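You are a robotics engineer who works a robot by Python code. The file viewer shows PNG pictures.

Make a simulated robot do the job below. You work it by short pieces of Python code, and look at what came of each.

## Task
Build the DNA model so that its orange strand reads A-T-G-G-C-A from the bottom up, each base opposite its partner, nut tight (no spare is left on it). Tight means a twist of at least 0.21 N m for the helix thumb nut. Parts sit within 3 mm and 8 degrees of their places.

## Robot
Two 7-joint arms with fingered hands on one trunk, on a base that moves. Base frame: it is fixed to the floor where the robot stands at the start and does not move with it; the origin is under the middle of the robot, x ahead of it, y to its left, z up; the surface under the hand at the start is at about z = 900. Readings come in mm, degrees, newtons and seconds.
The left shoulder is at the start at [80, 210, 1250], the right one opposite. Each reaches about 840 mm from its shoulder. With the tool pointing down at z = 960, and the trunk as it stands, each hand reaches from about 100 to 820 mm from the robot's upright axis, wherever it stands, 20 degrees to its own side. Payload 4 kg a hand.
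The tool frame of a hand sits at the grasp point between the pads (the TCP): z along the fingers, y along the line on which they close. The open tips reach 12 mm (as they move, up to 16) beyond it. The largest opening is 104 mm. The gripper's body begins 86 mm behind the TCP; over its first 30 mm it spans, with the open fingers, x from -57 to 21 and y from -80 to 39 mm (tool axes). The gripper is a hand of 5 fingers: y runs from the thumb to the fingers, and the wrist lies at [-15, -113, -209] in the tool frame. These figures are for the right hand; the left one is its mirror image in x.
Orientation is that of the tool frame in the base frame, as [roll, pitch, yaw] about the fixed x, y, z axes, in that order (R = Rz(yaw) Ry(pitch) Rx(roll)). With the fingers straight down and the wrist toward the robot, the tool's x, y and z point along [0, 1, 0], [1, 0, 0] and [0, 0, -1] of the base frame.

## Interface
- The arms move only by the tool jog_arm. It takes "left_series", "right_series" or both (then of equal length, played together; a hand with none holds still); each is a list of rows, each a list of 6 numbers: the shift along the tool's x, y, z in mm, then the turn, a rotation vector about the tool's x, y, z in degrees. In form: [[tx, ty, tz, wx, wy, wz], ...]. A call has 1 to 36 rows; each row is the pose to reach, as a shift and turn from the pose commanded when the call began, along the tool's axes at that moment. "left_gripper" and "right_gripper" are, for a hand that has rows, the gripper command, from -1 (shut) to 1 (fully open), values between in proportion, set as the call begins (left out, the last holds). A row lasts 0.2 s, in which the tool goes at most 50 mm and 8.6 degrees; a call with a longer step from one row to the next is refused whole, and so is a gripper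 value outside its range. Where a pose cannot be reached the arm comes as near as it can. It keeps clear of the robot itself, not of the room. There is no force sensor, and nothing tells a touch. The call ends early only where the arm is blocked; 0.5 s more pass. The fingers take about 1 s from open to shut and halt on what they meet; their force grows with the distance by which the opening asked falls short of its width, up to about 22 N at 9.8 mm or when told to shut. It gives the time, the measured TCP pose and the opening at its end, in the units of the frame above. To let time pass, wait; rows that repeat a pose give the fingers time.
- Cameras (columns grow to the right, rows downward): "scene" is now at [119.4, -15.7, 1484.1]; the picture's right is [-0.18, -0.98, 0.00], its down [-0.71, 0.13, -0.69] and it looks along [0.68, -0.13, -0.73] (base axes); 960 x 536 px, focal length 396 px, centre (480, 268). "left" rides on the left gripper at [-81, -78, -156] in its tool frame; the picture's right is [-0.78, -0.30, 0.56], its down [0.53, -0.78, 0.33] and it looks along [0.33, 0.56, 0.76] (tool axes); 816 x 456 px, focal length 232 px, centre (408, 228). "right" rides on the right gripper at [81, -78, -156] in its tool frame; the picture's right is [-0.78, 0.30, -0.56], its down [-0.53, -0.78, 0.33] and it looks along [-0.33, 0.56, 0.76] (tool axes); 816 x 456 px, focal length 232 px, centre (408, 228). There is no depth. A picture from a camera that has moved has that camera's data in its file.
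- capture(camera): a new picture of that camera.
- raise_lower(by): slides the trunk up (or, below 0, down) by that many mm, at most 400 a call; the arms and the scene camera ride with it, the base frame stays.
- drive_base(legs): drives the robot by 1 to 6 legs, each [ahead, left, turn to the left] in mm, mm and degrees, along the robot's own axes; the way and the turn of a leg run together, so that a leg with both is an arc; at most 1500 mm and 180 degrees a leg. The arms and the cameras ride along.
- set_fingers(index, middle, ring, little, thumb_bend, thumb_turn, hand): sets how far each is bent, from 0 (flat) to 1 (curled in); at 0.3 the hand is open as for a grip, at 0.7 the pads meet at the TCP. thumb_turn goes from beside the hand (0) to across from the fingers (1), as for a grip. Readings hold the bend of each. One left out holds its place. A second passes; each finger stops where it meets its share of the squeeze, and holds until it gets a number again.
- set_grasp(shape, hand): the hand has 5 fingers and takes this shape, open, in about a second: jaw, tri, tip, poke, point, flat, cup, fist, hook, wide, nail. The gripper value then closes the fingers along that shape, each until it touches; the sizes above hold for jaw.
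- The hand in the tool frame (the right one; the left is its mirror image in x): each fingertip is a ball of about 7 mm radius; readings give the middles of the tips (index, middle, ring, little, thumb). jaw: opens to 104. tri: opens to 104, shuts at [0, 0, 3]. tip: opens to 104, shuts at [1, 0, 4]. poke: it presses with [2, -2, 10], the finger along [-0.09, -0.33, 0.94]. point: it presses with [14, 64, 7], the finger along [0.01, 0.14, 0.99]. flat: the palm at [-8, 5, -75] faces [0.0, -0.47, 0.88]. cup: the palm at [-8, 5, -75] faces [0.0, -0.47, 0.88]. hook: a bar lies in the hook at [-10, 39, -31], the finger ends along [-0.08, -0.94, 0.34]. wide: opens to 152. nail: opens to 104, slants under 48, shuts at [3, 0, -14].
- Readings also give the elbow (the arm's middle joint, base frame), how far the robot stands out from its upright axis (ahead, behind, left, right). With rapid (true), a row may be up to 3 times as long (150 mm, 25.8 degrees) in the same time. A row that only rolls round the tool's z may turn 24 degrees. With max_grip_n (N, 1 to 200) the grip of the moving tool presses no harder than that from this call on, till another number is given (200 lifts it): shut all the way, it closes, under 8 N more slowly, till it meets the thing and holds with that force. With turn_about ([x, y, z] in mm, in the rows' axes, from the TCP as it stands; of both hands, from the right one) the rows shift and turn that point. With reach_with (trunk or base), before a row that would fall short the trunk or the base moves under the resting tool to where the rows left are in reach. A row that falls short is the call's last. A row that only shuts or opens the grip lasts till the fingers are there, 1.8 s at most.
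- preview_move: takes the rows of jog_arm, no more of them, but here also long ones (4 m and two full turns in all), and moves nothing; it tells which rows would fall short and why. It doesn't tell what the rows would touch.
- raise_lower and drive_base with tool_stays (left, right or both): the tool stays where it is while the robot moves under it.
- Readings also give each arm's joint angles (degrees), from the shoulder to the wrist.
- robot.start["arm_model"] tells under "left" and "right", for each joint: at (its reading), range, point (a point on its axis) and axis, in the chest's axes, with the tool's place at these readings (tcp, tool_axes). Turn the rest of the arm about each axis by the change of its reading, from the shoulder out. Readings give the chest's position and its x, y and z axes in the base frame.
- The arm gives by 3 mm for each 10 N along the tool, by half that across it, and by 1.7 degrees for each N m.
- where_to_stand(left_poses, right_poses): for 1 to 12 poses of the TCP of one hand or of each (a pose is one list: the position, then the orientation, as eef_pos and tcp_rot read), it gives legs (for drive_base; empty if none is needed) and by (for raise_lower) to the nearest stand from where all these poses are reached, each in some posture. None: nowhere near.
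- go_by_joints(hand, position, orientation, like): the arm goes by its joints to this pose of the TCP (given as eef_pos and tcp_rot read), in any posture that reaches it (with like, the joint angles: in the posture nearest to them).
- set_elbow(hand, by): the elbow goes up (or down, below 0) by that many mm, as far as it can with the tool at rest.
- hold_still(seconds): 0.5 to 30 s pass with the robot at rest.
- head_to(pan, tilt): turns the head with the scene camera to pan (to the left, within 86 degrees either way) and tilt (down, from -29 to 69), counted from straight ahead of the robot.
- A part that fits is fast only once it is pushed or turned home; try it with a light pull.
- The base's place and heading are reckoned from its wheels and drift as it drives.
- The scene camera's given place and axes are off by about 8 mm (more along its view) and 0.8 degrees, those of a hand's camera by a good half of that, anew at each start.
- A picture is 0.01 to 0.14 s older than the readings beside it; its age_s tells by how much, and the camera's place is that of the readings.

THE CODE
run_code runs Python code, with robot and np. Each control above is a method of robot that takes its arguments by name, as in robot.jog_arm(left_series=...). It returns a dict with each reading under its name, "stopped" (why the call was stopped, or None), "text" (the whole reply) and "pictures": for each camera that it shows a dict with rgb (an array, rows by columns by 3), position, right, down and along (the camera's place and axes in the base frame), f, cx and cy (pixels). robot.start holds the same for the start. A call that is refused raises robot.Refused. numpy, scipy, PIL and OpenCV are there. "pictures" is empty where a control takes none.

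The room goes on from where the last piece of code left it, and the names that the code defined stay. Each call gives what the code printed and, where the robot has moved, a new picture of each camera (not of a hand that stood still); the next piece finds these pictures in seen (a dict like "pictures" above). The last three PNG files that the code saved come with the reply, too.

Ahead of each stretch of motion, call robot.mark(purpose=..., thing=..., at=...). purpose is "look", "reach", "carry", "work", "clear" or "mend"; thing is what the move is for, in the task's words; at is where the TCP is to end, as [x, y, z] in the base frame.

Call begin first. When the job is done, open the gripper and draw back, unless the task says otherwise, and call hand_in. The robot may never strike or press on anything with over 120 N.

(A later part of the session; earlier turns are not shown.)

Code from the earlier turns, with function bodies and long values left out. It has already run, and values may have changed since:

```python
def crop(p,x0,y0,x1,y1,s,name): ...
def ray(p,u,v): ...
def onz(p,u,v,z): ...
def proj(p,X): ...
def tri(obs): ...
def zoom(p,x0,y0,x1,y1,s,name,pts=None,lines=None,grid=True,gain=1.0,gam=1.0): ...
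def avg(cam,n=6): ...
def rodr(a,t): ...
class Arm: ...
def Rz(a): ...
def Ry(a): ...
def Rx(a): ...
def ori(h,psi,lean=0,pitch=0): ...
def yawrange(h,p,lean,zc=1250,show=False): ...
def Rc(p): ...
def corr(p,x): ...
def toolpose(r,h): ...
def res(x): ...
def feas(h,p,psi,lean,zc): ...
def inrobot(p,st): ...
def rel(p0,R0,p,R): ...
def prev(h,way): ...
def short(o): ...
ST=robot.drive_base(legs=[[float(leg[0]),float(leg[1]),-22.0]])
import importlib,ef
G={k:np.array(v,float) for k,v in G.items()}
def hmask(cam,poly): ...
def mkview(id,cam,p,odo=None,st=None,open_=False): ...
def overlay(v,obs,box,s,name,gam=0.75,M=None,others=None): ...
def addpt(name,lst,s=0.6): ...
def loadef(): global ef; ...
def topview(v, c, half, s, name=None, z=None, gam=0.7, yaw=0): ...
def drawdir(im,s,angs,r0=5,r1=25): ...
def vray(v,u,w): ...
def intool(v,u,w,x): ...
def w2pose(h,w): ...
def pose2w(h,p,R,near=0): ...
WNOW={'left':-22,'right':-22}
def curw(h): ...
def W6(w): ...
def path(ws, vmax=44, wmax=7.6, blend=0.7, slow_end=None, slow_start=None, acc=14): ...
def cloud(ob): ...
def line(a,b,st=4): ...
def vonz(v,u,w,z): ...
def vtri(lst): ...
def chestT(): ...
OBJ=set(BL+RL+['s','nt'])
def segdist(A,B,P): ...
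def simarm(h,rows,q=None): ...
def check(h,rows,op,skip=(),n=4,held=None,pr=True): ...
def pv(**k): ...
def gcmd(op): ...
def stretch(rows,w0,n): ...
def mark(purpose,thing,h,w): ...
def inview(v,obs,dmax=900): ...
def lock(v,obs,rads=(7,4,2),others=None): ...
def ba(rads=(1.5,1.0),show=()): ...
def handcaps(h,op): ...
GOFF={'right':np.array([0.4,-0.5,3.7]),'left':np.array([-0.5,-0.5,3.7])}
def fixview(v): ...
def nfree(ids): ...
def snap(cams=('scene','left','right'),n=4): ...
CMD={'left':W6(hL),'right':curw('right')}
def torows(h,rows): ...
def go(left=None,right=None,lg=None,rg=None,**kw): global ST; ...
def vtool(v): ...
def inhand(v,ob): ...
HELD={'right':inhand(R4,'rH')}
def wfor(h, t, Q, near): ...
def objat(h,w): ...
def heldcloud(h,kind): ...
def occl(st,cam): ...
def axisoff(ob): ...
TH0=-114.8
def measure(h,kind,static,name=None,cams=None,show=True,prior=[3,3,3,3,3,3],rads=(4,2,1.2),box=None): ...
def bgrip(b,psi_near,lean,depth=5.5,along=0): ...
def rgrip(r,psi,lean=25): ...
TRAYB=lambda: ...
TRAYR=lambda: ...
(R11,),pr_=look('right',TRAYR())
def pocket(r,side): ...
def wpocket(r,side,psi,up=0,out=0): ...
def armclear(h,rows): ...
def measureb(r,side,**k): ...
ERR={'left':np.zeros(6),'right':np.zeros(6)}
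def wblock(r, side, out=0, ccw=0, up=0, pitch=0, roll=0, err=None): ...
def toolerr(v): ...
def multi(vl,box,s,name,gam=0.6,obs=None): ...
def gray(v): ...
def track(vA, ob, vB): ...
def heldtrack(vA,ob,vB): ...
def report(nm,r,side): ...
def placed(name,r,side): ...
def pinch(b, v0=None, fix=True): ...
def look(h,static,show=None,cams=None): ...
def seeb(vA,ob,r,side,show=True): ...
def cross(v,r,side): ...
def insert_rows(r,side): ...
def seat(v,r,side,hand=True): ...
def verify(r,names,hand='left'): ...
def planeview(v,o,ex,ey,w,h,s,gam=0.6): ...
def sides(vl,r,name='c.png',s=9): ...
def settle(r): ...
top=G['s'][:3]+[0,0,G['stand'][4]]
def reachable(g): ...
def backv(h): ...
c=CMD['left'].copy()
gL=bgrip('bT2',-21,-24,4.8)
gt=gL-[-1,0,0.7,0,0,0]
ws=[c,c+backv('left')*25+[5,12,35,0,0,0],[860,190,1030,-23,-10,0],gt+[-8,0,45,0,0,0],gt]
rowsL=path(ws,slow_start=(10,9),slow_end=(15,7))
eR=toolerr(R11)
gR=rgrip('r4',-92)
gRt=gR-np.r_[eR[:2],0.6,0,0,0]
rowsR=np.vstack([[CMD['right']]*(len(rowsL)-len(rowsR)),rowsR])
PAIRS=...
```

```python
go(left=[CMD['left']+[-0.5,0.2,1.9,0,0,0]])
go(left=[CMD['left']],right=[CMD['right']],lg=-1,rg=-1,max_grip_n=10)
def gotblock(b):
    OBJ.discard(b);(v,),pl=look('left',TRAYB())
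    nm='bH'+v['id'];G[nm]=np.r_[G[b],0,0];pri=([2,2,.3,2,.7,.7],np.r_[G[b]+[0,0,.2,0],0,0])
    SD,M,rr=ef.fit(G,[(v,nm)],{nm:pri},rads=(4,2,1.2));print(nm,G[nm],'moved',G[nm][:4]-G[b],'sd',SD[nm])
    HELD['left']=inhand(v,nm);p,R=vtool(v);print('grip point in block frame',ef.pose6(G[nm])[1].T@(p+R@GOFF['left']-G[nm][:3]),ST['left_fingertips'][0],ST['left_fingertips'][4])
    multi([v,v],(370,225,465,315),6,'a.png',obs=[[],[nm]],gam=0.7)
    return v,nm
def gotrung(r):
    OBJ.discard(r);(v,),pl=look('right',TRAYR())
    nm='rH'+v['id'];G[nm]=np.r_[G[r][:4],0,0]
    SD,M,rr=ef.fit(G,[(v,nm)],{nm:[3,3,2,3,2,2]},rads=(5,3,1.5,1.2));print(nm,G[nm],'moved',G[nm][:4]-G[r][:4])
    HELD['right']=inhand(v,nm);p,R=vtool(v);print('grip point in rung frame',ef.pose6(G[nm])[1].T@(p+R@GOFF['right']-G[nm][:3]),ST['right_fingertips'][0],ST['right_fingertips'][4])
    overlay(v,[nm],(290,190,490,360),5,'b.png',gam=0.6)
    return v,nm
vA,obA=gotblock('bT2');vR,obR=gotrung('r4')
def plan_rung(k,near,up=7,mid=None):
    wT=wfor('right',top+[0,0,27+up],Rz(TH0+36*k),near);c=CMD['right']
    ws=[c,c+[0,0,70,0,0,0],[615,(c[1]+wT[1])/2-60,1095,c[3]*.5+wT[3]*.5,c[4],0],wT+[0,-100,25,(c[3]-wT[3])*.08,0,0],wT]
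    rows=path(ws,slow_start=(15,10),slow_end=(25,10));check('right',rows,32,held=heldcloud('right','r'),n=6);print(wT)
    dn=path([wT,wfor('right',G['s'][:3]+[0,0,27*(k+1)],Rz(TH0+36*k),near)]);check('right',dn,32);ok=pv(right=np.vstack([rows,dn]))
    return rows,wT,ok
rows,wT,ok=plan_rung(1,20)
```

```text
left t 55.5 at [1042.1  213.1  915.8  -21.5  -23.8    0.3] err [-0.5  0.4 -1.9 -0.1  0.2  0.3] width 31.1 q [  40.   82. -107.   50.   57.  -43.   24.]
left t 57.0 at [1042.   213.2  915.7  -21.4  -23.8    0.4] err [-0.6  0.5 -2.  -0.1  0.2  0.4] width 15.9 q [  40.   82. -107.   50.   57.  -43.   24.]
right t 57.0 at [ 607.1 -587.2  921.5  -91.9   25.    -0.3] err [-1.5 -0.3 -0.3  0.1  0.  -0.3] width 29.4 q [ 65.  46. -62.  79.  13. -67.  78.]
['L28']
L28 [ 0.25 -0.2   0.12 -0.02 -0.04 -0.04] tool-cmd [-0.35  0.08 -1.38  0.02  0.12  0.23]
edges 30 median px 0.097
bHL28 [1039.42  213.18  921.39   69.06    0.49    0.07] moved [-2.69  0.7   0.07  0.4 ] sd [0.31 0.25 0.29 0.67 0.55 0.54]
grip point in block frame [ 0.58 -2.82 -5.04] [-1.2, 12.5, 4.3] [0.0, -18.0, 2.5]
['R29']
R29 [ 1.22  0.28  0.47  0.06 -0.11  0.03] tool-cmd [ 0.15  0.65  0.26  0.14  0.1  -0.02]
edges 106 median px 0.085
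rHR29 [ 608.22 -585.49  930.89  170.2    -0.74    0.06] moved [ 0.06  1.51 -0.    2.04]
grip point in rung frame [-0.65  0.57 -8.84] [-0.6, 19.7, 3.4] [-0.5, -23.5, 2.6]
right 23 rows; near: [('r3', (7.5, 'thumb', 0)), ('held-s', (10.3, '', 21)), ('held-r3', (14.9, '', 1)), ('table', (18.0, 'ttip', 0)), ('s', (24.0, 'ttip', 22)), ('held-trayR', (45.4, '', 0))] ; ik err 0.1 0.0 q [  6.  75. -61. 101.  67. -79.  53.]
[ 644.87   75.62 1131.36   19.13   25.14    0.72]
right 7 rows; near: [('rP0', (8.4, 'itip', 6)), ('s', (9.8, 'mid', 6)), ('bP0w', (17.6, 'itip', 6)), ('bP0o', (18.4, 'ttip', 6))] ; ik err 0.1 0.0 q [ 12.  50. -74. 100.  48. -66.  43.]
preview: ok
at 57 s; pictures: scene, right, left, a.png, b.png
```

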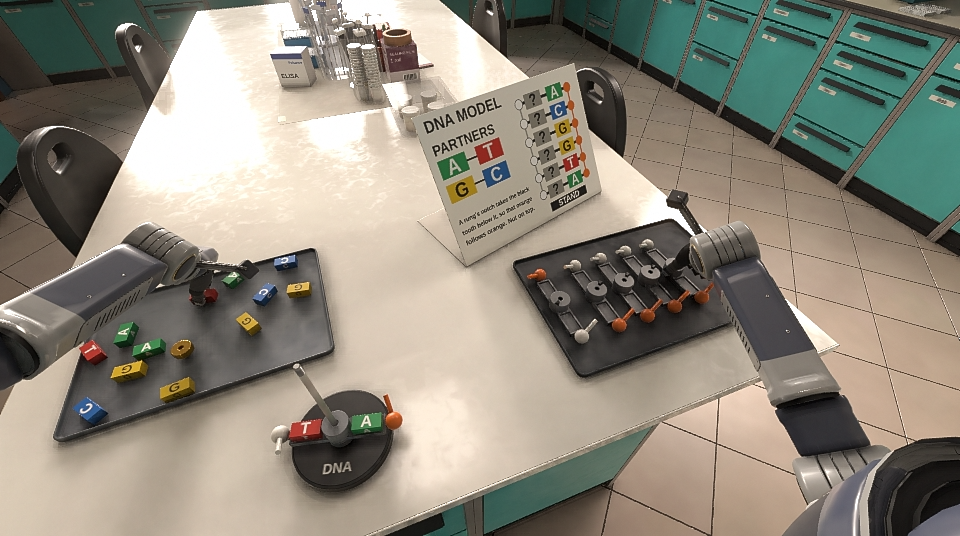

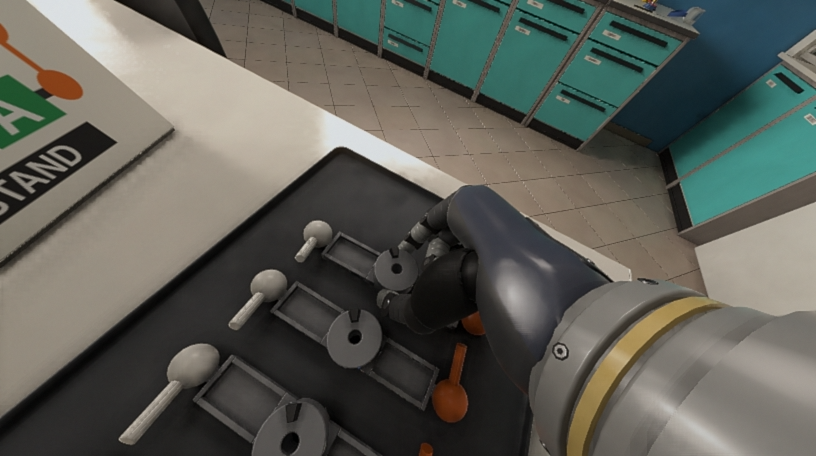

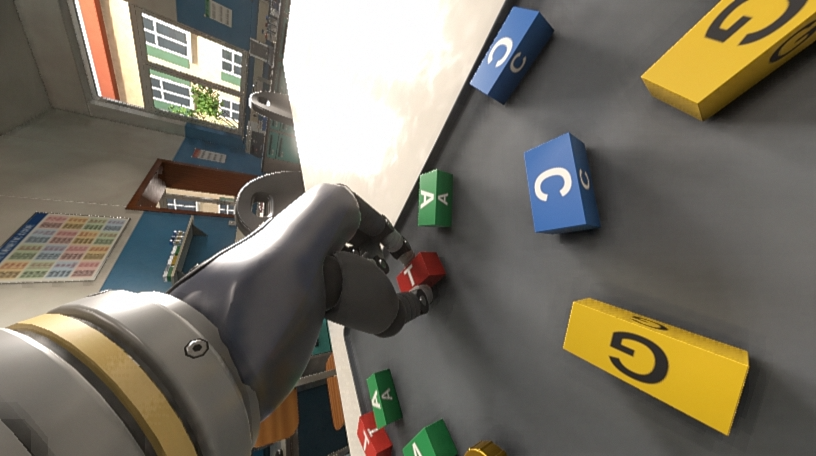

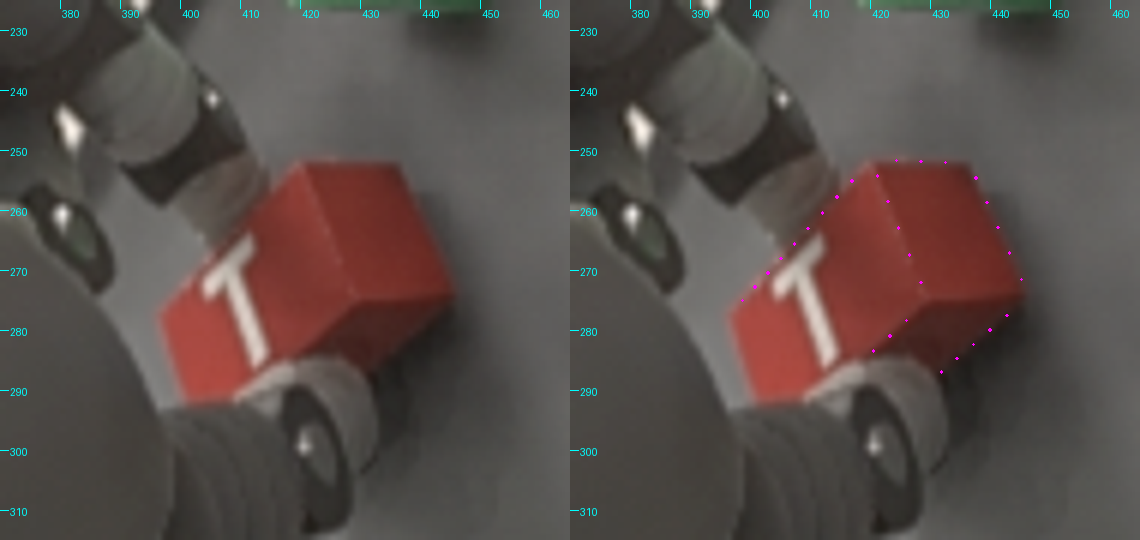

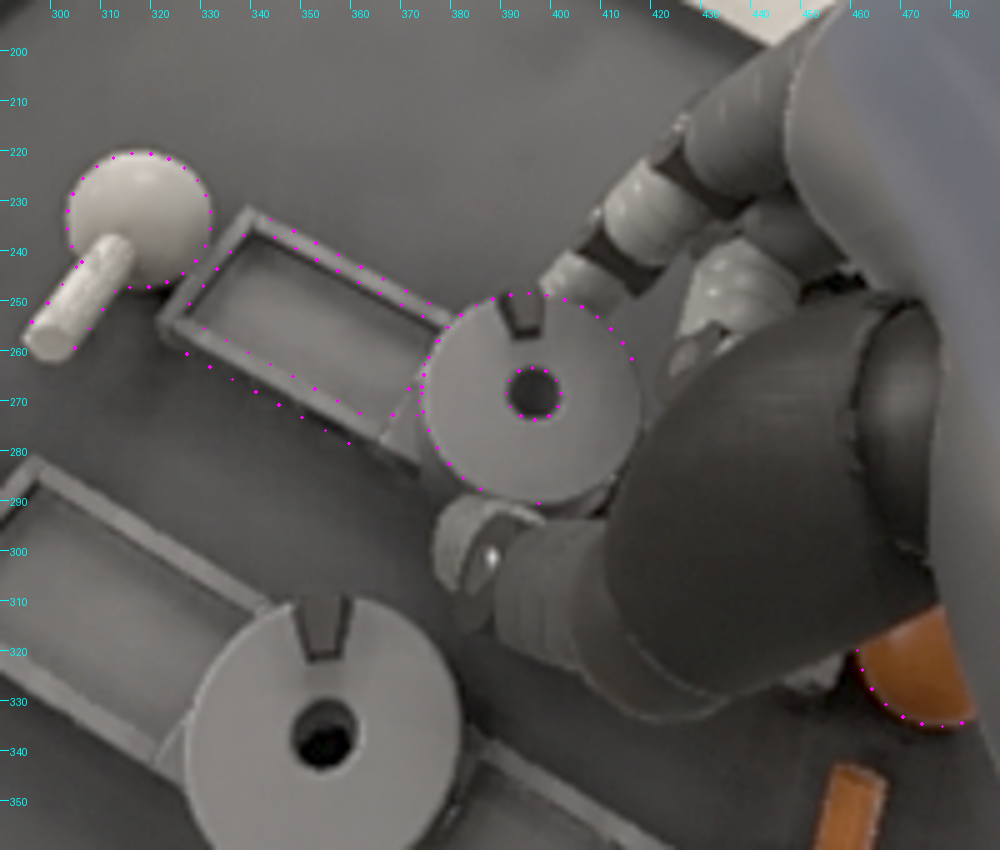

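```python
mark('carry','second rung','right',wT)
go(right=rows)
def STAT():return ['s']+[o for o in OBJ if o.startswith('rP')]+TRAYB()
nm,vs,pairs=measure('right','r',STAT());print('mouth-tip',axisoff(nm),'yaw off',G[nm][3]-TH0-36)
```

```text
right t 62.6 at [ 646.1   75.3 1131.1   18.9   24.9    0.6] err [ 1.2 -0.3 -0.2 -0.2 -0.2 -0.1] width 29.5 q [  6.  75. -61. 102.  67. -80.  54.]
['S30', 'R30']
edges 1097 median px 0.149
rH30 [ 646.41   76.52 1139.49  -78.28   -0.72    1.55] sd [0.16 0.1  0.25 0.07 0.11 0.19] 
 slip in hand [-0.19  1.32  0.34] [1.8  0.11 0.02] 
 n [array([ 0.02, -0.14,  0.18,  0.04,  0.03,  0.01]), array([-0.38,  1.37,  0.46, -0.13,  0.08,  0.1 ])] 
 tool-cmd [ 0.73  1.19 -0.31 -0.22 -0.29  0.06]
mouth-tip [1.24 1.3  6.3 ] yaw off 0.5237953280456651
at 63 s; pictures: scene, right, a.png, b.png
```

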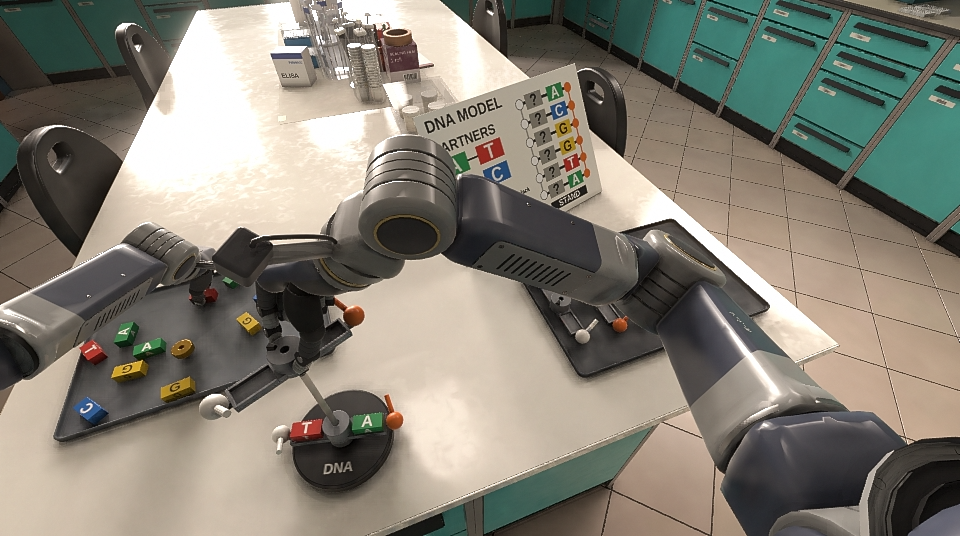

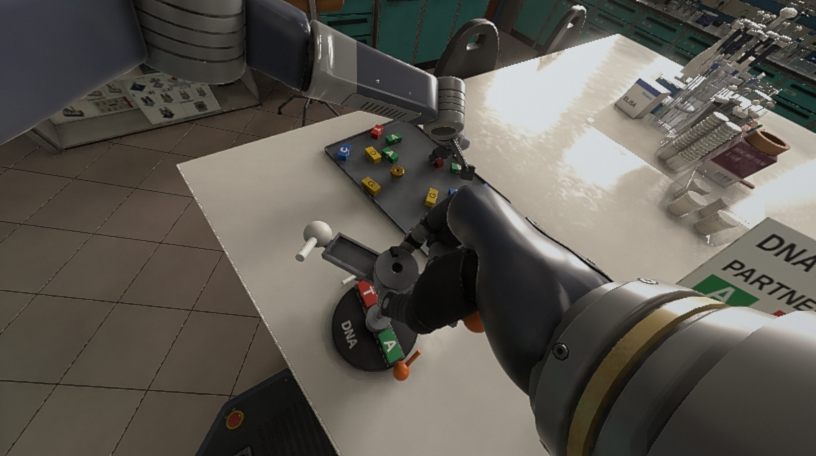

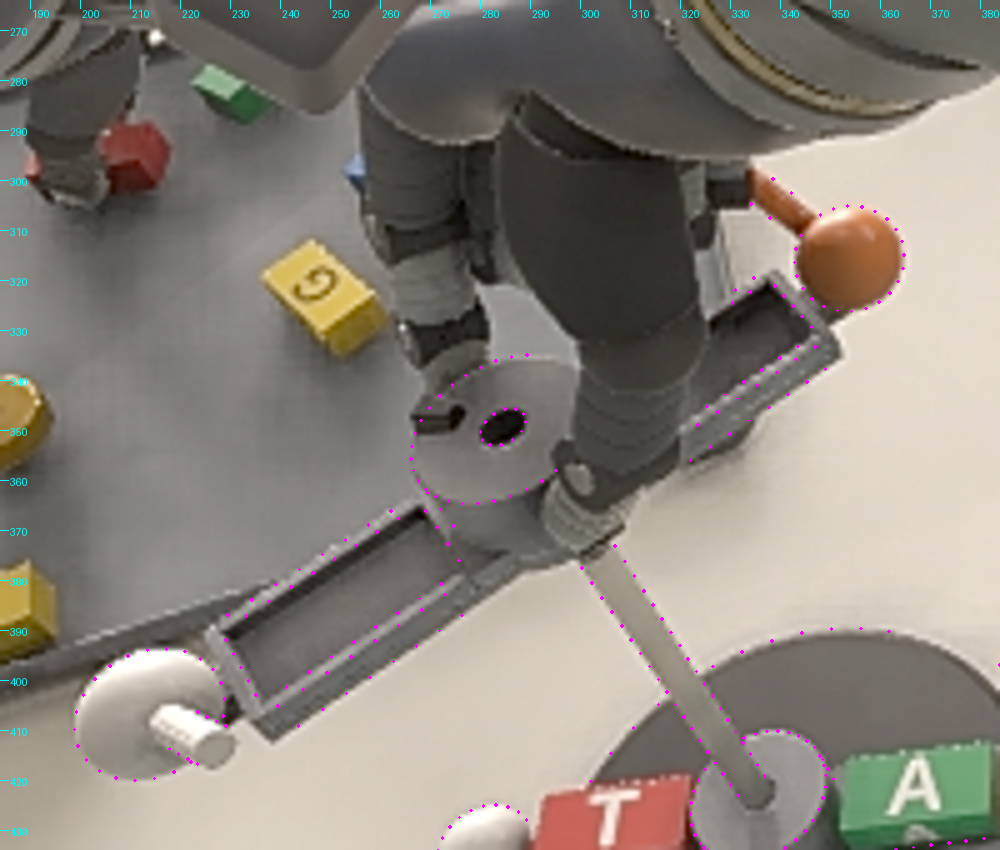

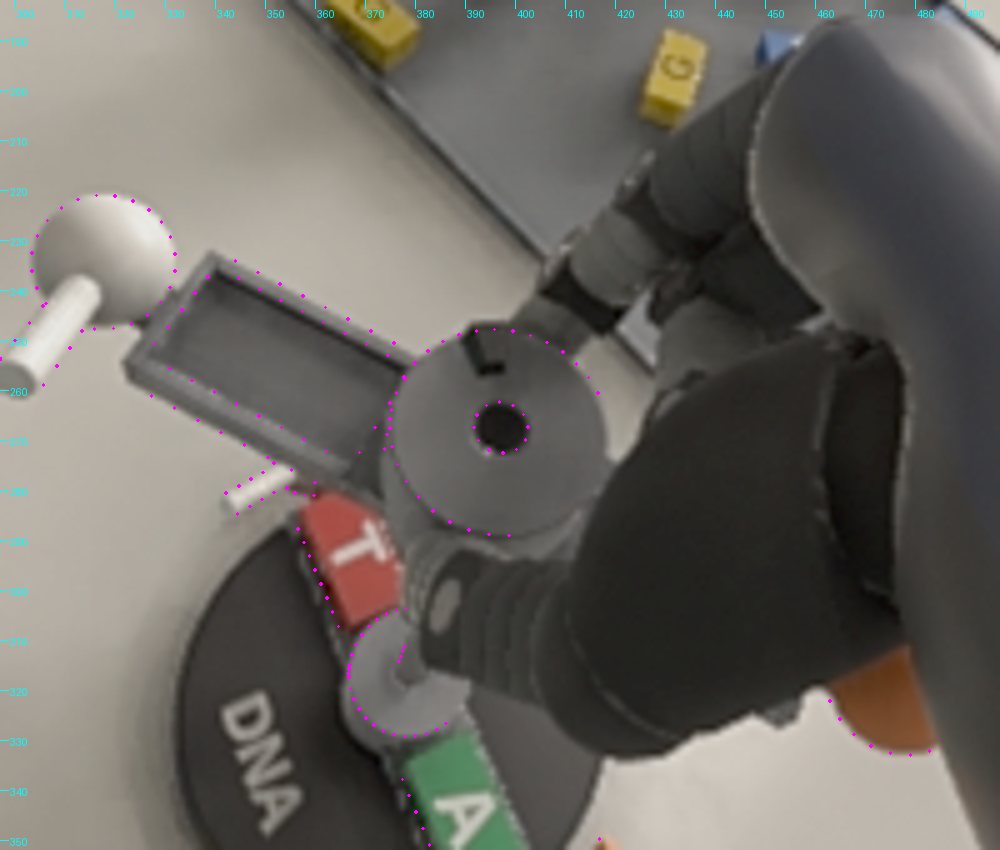

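```python
def wrung(k,zb,yawoff=0,off=(0,0),keep=0.85):
    # zb: height of the hub's underside
    w=wfor('right',np.r_[G['s'][:2]+off,zb+27],Rz(TH0+36*k+yawoff),CMD['right'][3]);return w-ERR['right']*keep
ERR['right']=toolerr(vs[1])
rows=[wrung(1,top[2]+z) for z in(4.5,2.5,0.5,-2,-5,-8)];print(np.array(rows)-CMD['right'])
go(right=rows)
nm,vs,pairs=measure('right','r',STAT());print('mouth-tip',axisoff(nm),'yaw off',G[nm][3]-TH0-36)
```

```text
[[ -1.63  -1.35  -1.85  -0.56   0.13  -1.69]
 [ -1.63  -1.35  -3.85  -0.56   0.13  -1.69]
 [ -1.63  -1.35  -5.85  -0.56   0.13  -1.69]
 [ -1.63  -1.35  -8.35  -0.56   0.13  -1.69]
 [ -1.63  -1.35 -11.35  -0.56   0.13  -1.69]
 [ -1.63  -1.35 -14.35  -0.56   0.13  -1.69]]
right t 64.0 at [ 644.5   73.1 1119.3   18.4   25.4   -1. ] err [ 1.2 -1.2  2.3 -0.1  0.1 -0. ] width 29.4 q [  9.  73. -63. 105.  64. -77.  54.]
['S31', 'R31']
edges 1087 median px 0.145
rH31 [ 644.4    73.73 1127.31  -78.73    2.12    0.74] sd [0.16 0.1  0.25 0.07 0.12 0.19] 
 slip in hand [-0.21  0.28 -0.14] [0.07 2.01 0.08] 
 n [array([-0.14, -0.01,  0.32,  0.02,  0.03,  0.01]), array([-1.09,  0.29,  0.35, -0.18,  0.09,  0.08])] 
 tool-cmd [ 0.23  0.05  1.81 -0.12 -0.01 -0.02]
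mouth-tip [-0.39 -0.15 -5.87] yaw off 0.06695443336964502
at 64 s; pictures: scene, right, a.png, b.png
```

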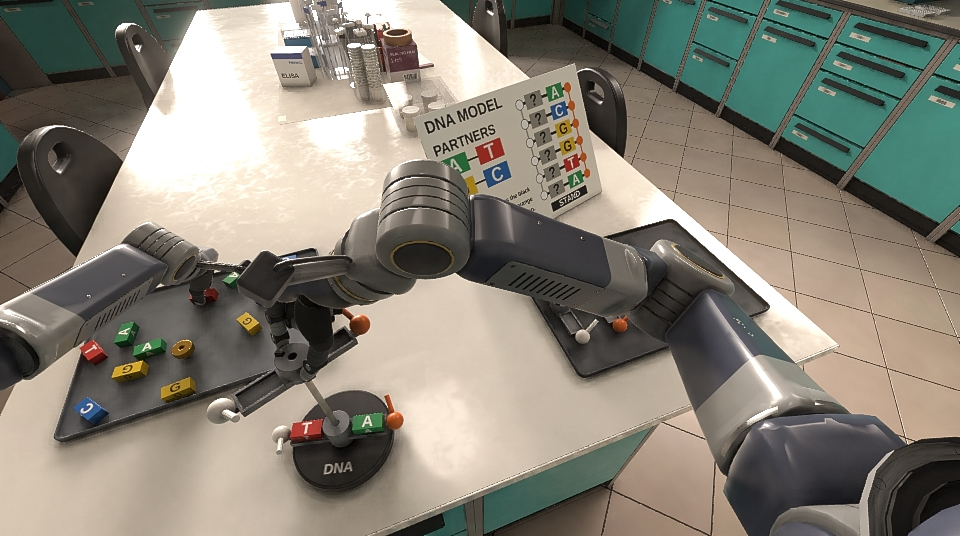

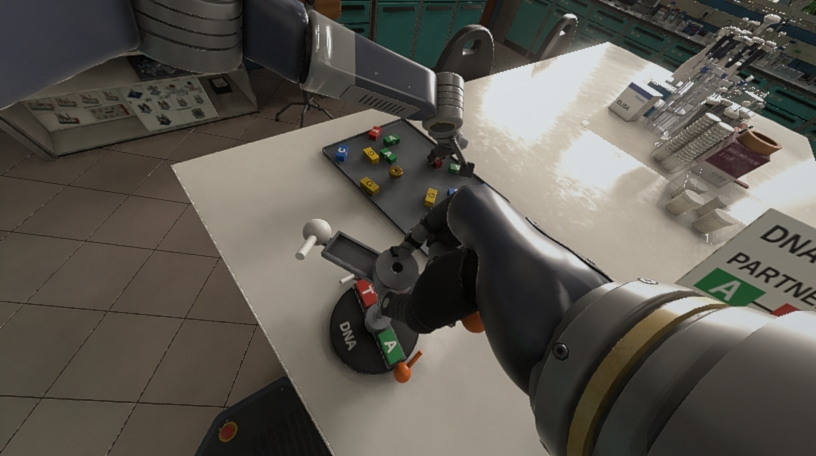

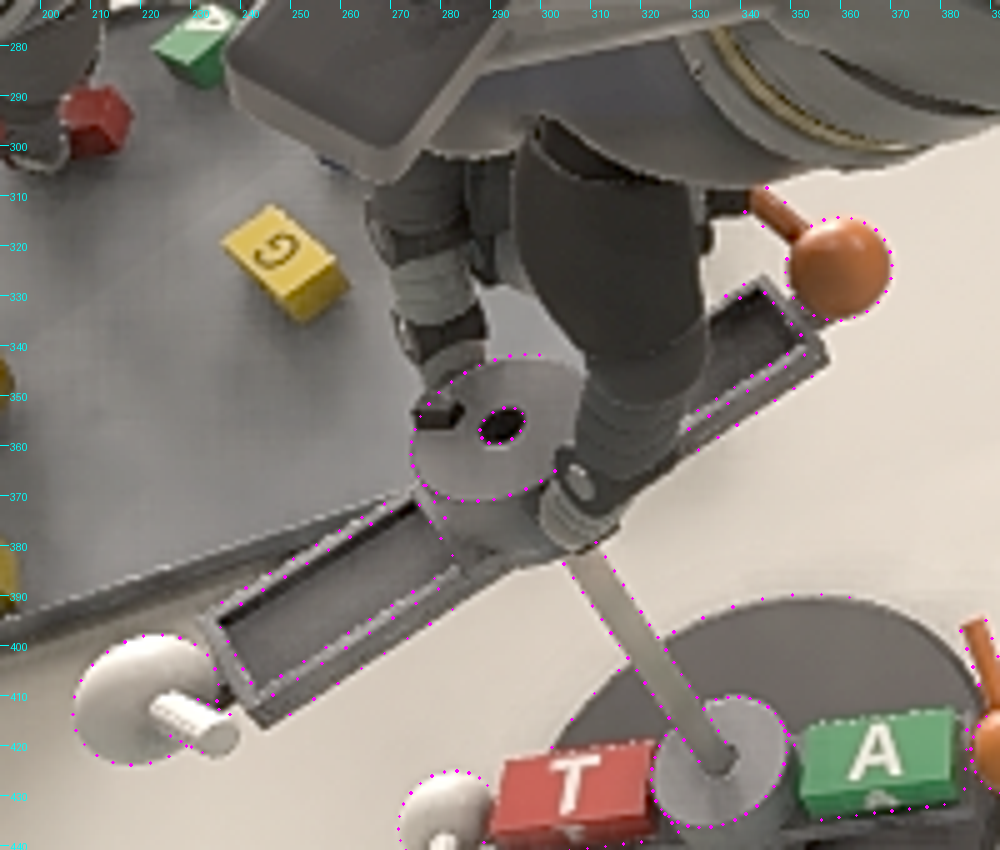

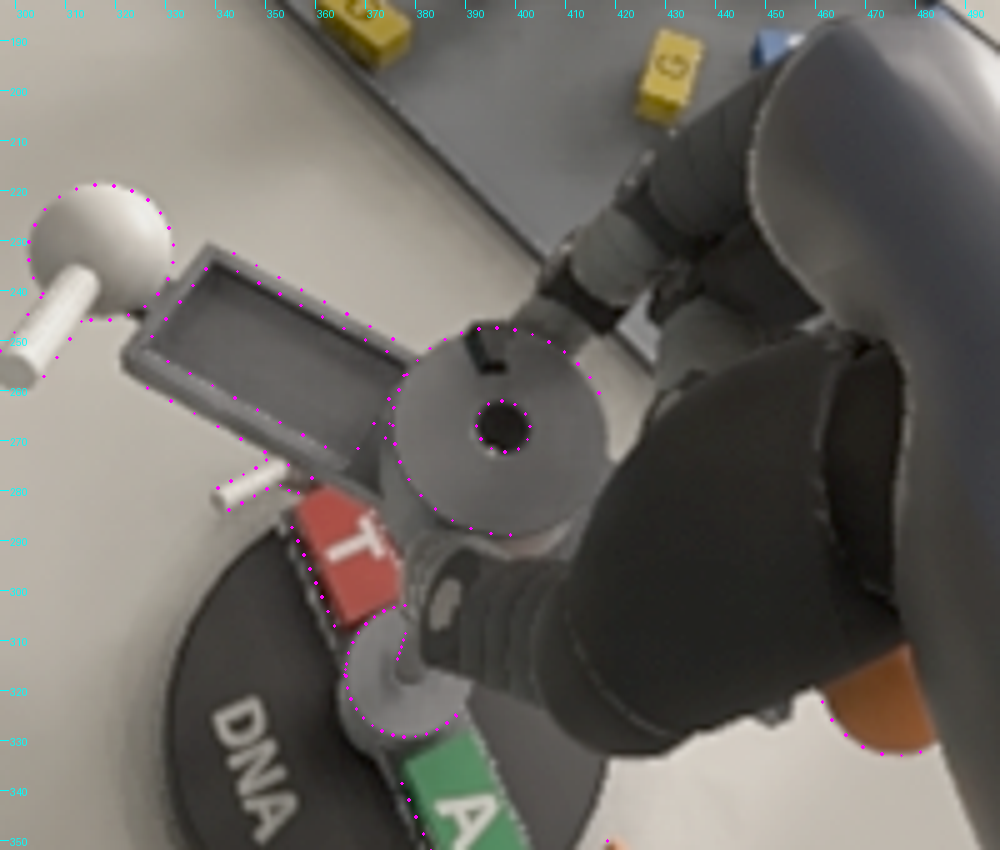

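```python
def slide(k,nm,gap=8):
    t,Q=ef.pose6(G[nm]);g=t+Q@[0,0,-9];c=CMD['right'].copy()
    d=np.r_[(G['s'][:2]+[0.1,-0.2]-g[:2])*.9,0,0,0,0]
    w=c+d;w[2]+=G['s'][2]+27*(k+1)+gap-G[nm][2]+ERR['right'][2]-1.0;w[3]-=(G[nm][3]-TH0-36*k+180)%360-180
    rows=path([c,c+d+[0,0,-8,0,0,0],w],vmax=24,wmax=3,slow_start=(26,7),slow_end=(10,8),blend=.5)
    go(right=rows)
    nm,vs,pairs=measure('right','r',STAT(),box=(100,75));ERR['right']=toolerr(vs[1])
    print('above seat',round(G[nm][2]-27*(k+1)-G['s'][2],2),'off axis',G[nm][:2]-G['s'][:2],'yaw off',round((G[nm][3]-TH0-36*k+180)%360-180,2));return nm
ERR['right']=toolerr(vs[1]);nm=slide(1,nm)
```

```text
right t 66.5 at [644.   74.2 981.8  18.4  25.4  -1. ] err [ 0.5 -0.6  0.4 -0.1  0.1 -0. ] width 29.0 q [ 15.  54. -79. 103.  48. -62.  48.]
['S32', 'R32']
edges 1235 median px 0.141
rH32 [644.48  74.47 991.58 -77.4    0.45   1.23] sd [0.17 0.12 0.32 0.1  0.2  0.29] 
 slip in hand [-0.3   0.62 -0.85] [ 1.51 -1.32 -0.8 ] 
 n [array([-0.22,  0.18,  0.53, -0.02,  0.02,  0.03]), array([-1.11,  0.54,  0.61, -0.2 , -0.09,  0.05])] 
 tool-cmd [-0.69  0.63  0.96 -0.05 -0.08 -0.08]
above seat 8.62 off axis [ 0.04 -0.41] yaw off 1.4
at 67 s; pictures: scene, right, a.png, b.png
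```

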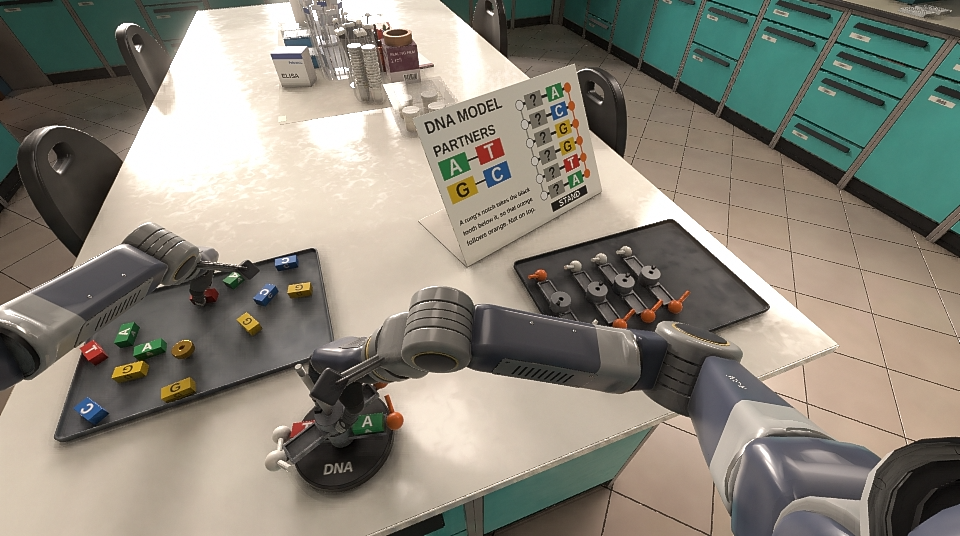

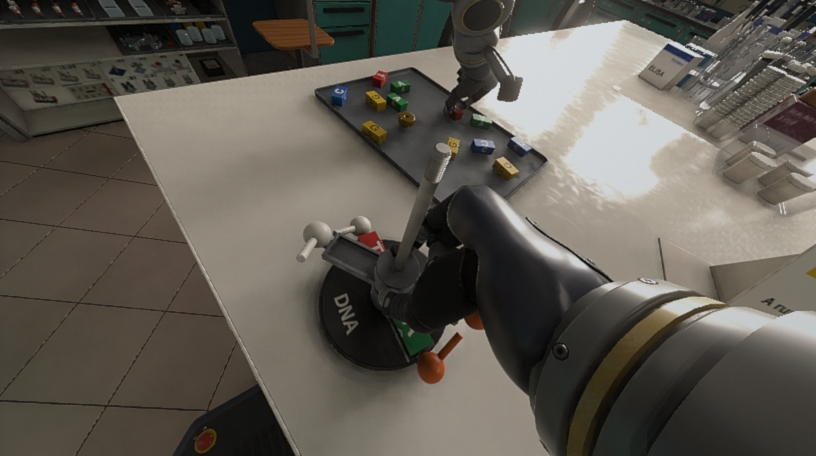

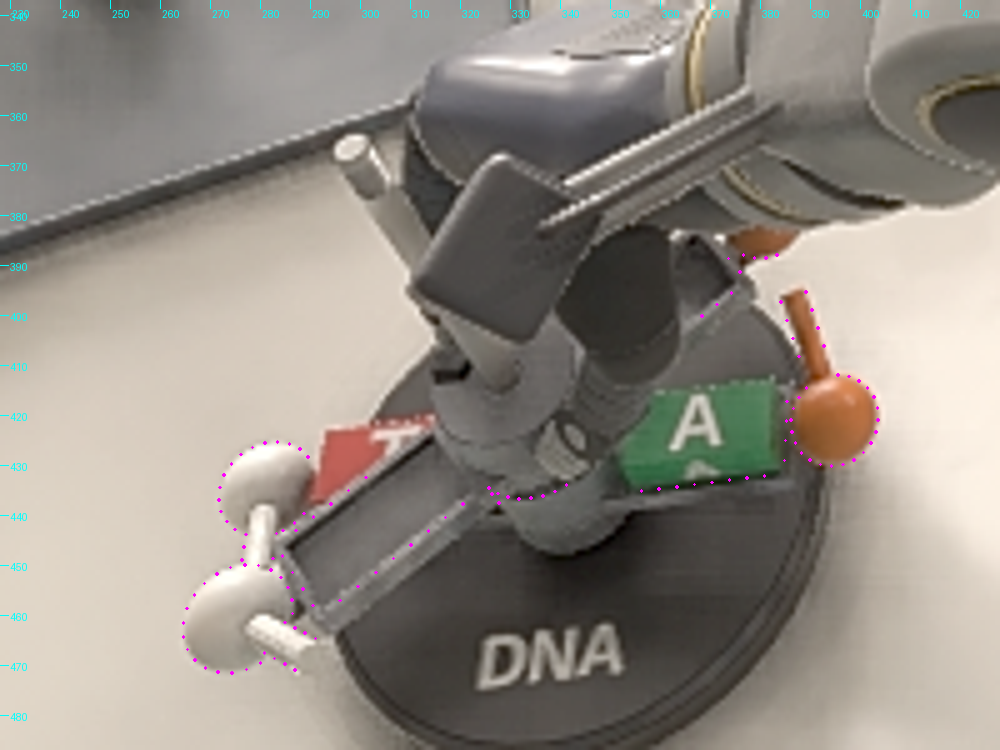

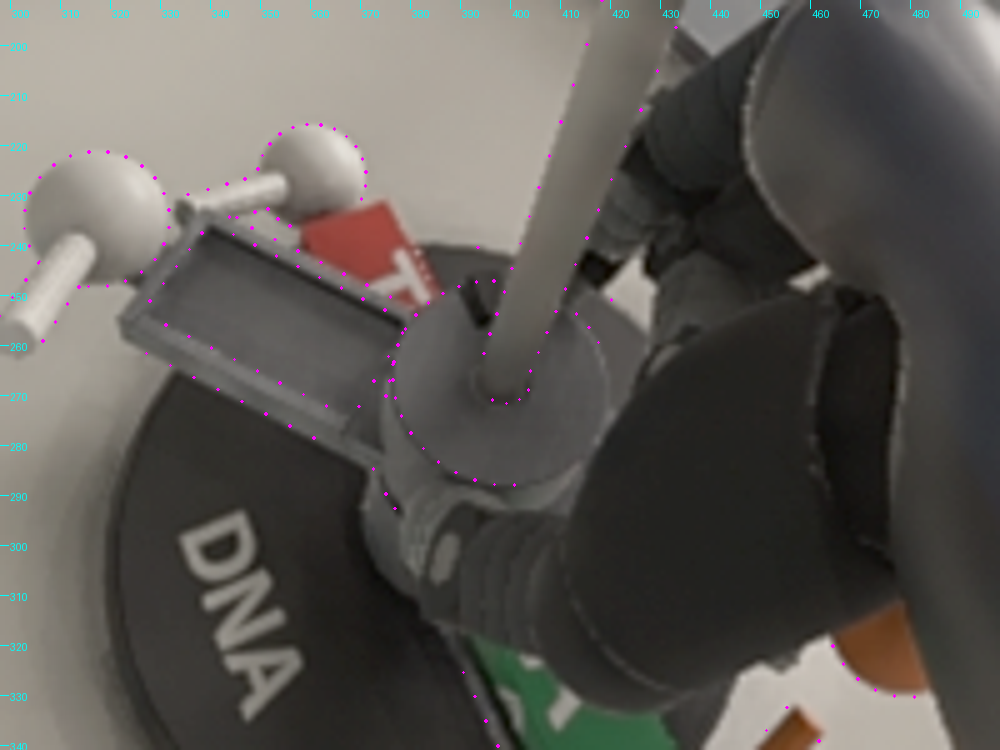

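```python
def seat_rung(k,nm):
    gap=G[nm][2]-27*(k+1)-G['s'][2];ref=(G['rP%d'%(k-1)][3]+36+TH0+36*k)/2;dy=-((G[nm][3]-ref+180)%360-180)
    c=CMD['right'].copy();go(right=[c+[0,0,-(gap+1.3)*f,dy*g,0,0] for f,g in((.2,.7),(.45,1),(.75,1),(1,1))])
    nm,vs,pairs=measure('right','r',STAT(),box=(100,75));ERR['right']=toolerr(vs[1])
    print('above seat',round(G[nm][2]-27*(k+1)-G['s'][2],2),'off axis',G[nm][:2]-G['s'][:2],'yaw off',round((G[nm][3]-TH0-36*k+180)%360-180,2));return nm
nm=seat_rung(1,nm)
```

```text
right t 67.5 at [643.4  73.2 974.2  16.5  25.5  -1.2] err [-0.  -1.6  2.7 -0.4  0.2 -0.2] width 29.0 q [ 16.  52. -79. 103.  45. -62.  49.]
['S33', 'R33']
edges 1247 median px 0.141
rH33 [644.88  74.45 983.06 -79.31  -0.21   1.27] sd [0.17 0.12 0.32 0.1  0.2  0.31] 
 slip in hand [ 0.59 -0.03  0.31] [ 0.14 -0.83  0.22] 
 n [array([-0.15,  0.21,  0.56, -0.02,  0.03,  0.01]), array([-0.38,  0.96,  0.37, -0.19,  0.01, -0.03])] 
 tool-cmd [-0.04  0.06  2.39 -0.19  0.09 -0.04]
above seat 0.1 off axis [ 0.44 -0.43] yaw off -0.51
at 68 s; pictures: scene, right, a.png, b.png
```

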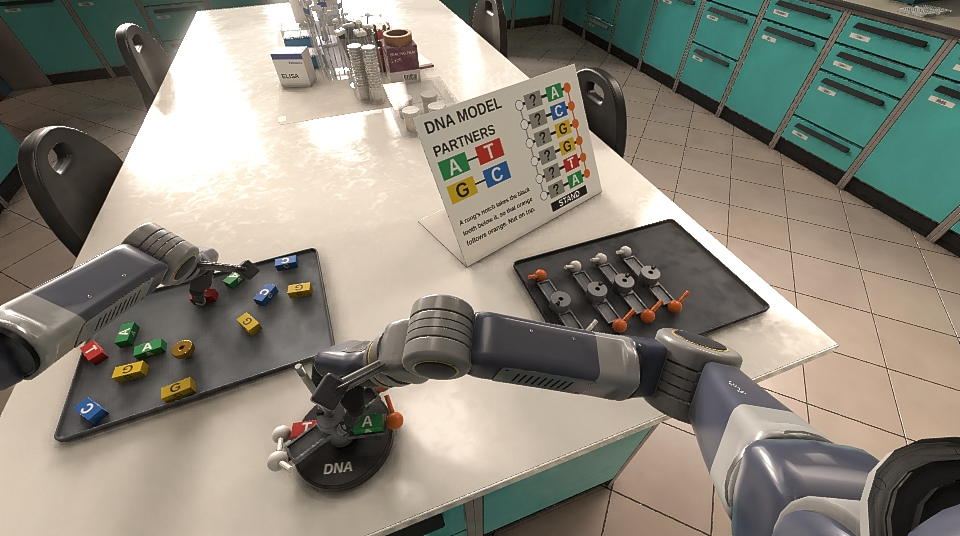

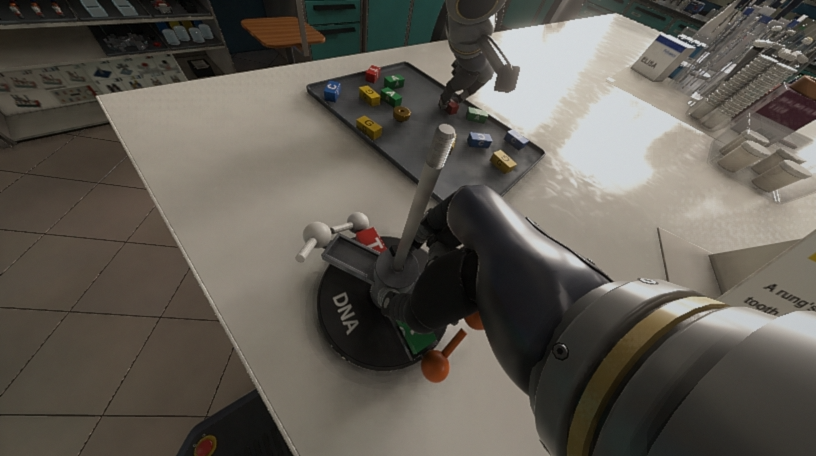

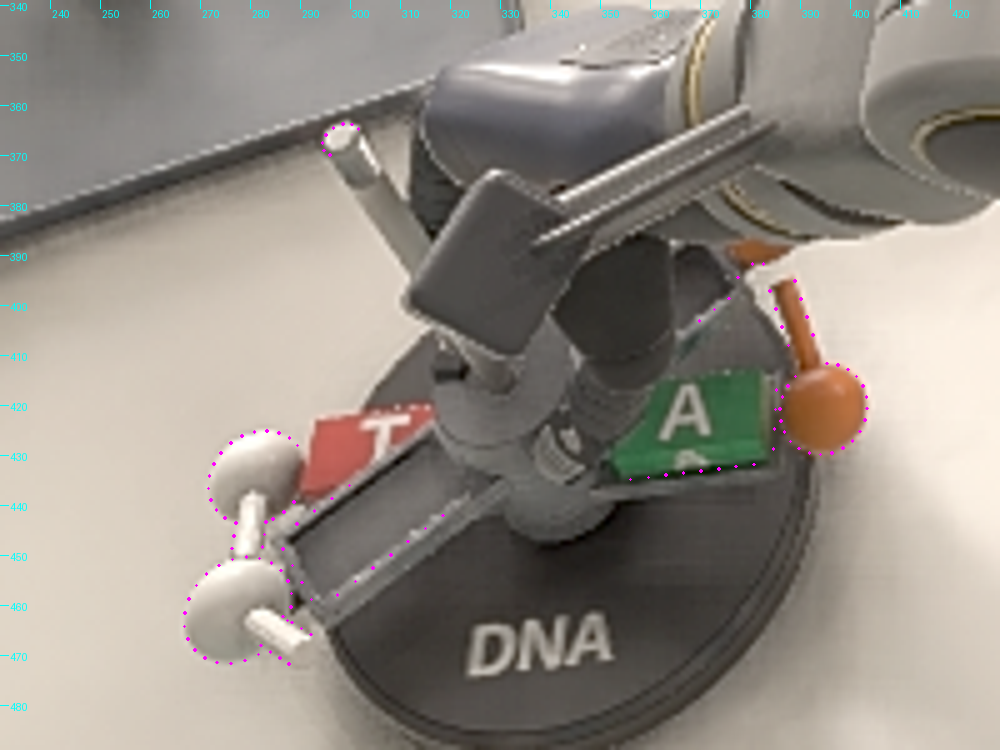

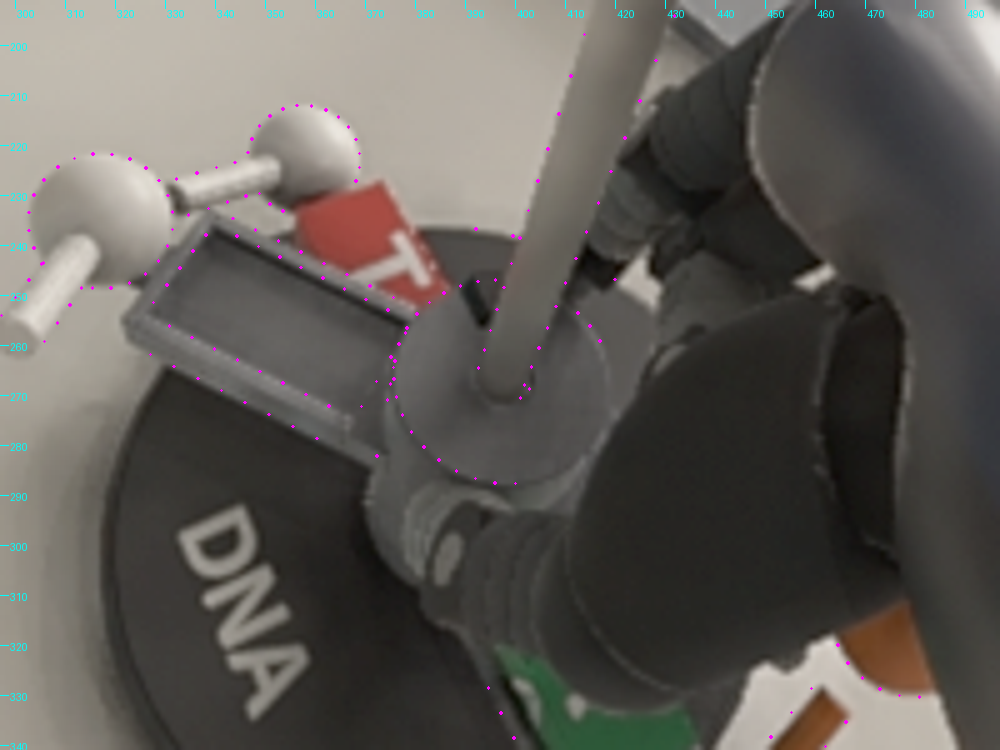

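```python
def release_rung(k,nm):
    G['rP%d'%k]=np.r_[G['s'][:2],G['s'][2]+27*(k+1),G[nm][3],0,0];OBJ.add('rP%d'%k)
    mark('clear','rung','right',CMD['right']);go(right=[CMD['right']],rg=gcmd(50))
release_rung(1,nm)
def hands(rl,rr):
    n=max(len(rl),len(rr));rl=list(rl)+[rl[-1]]*(n-len(rl));rr=list(rr)+[rr[-1]]*(n-len(rr));sl=simarm('left',rl);sr=simarm('right',rr);out=[]
    for a,b,s1,s2 in zip(rl,rr,sl,sr):
        S=[]
        for h,w,s in(('left',a,s1),('right',b,s2)):
            p,R=w2pose(h,W6(w));A0,B0_,r0,_=handcaps(h,40);S.append((np.vstack([A0@R.T+p,s[3]]),np.vstack([B0_@R.T+p,s[4]]),np.r_[r0,58]))
        P=np.vstack([S[1][0]*(1-t)+S[1][1]*t for t in np.linspace(0,1,7)]);r2=np.tile(S[1][2],7)
        out.append((segdist(S[0][0],S[0][1],P)-S[0][2][:,None]-r2[None]).min())
    print('hand to hand',np.round(out).astype(int))
for ps in(-110,-120,-130):
    g=rgrip('r3',ps);print(ps);check('right',[g],45,n=3)
gR=rgrip('r3',-120);hR=gR+[0,0,45,0,0,0];c=CMD['right'].copy()
rowsR=path([c,c+backv('right')*60,c+[0,-130,80,-20,0,0],hR+[0,70,50,25,0,0],hR],slow_start=(12,10));check('right',rowsR,48)
c=CMD['left'].copy();CMD_save=c.copy();CMD['left'][3]=11;wP=wblock('rP1','o',0.3,0,9.5,5,err=np.array([-.5,0,0.3,0,0,0]));CMD['left']=CMD_save;print(wP)
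rowsL=path([c,c+[-5,0,55,0,0,0],[860,100,1050,-5,-25,0],[710,0,1085,8,-28,0],wP+[6,-14,60,0,0,0],wP],slow_start=(10,10),slow_end=(20,8))
rowsL=np.vstack([[c]*4,rowsL])
check('left',rowsL,18,held=heldcloud('left','b'),n=5);armclear('left',rowsL);hands(rowsL,rowsR)
pv(left=rowsL,right=rowsR);pv(right=np.vstack([rowsR,[gR]]))
```

```text
right t 69.0 at [643.6  74.5 970.3  16.5  25.3  -1. ] err [ 0.2 -0.3 -1.2 -0.4  0.  -0. ] width 49.5 q [ 16.  53. -80. 103.  45. -62.  50.]
-110
right 1 rows; near: [('r2', (-2.4, 'thumb', 0)), ('r3', (4.2, 'ttip', 0)), ('table', (10.9, 'ttip', 0))] ; ik err 0.1 0.0 q [ 54.  44. -63.  83.  -1. -86. 105.]
-120
right 1 rows; near: [('r2', (-3.9, 'thumb', 0)), ('r3', (4.2, 'ttip', 0)), ('table', (10.9, 'ttip', 0))] ; ik err 0.0 0.0 q [ 47.  45. -59.  79.  -5. -93. 113.]
-130
right 1 rows; near: [('r2', (-2.7, 'thumb', 0)), ('r3', (4.2, 'ttip', 0)), ('table', (10.9, 'ttip', 0))] ; ik err 0.0 0.0 q [ 41.  46. -55.  74.  -7. -99. 121.]
right 23 rows; near: [('rP1', (4.6, 'lit', 0)), ('s', (12.9, 'mid', 0)), ('rP0', (15.7, 'itip', 0)), ('bP0o', (22.8, 'ttip', 0))] ; ik err 0.1 0.0 q [ 49.  53. -64.  82.   4. -99. 115.]
[655.44  34.45 981.12  10.31 -28.45   0.02]
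left 23 rows; near: [('held-rP1', (3.7, '', 22)), ('rP1', (5.5, 'idx', 22)), ('table', (6.0, 'itip', 0)), ('held-rP0', (11.1, '', 22)), ('bA4', (15.2, 'idx', 3))] ; ik err 0.1 0.0 q [   5.   96. -111.   99.   76. -110.  115.]
hand/forearm to rod: 232/190 232/190 232/190 232/190 232/192 231/195 224/197 201/185 175/163 155/140 137/123 121/113 106/110 96/112 93/118 76/124 67/135 40/116 28/96 24/83 22/77 20/71 18/66 | elbow [ 681.  331. 1305.] [ 690.  174. 1289.]
hand to hand [185 184 184 195 217 241 261 263 259 254 223 193 164 139 119 107 113 117 131 143 151 159 164]
preview: ok
preview: ok
at 69 s; pictures: scene, right
```

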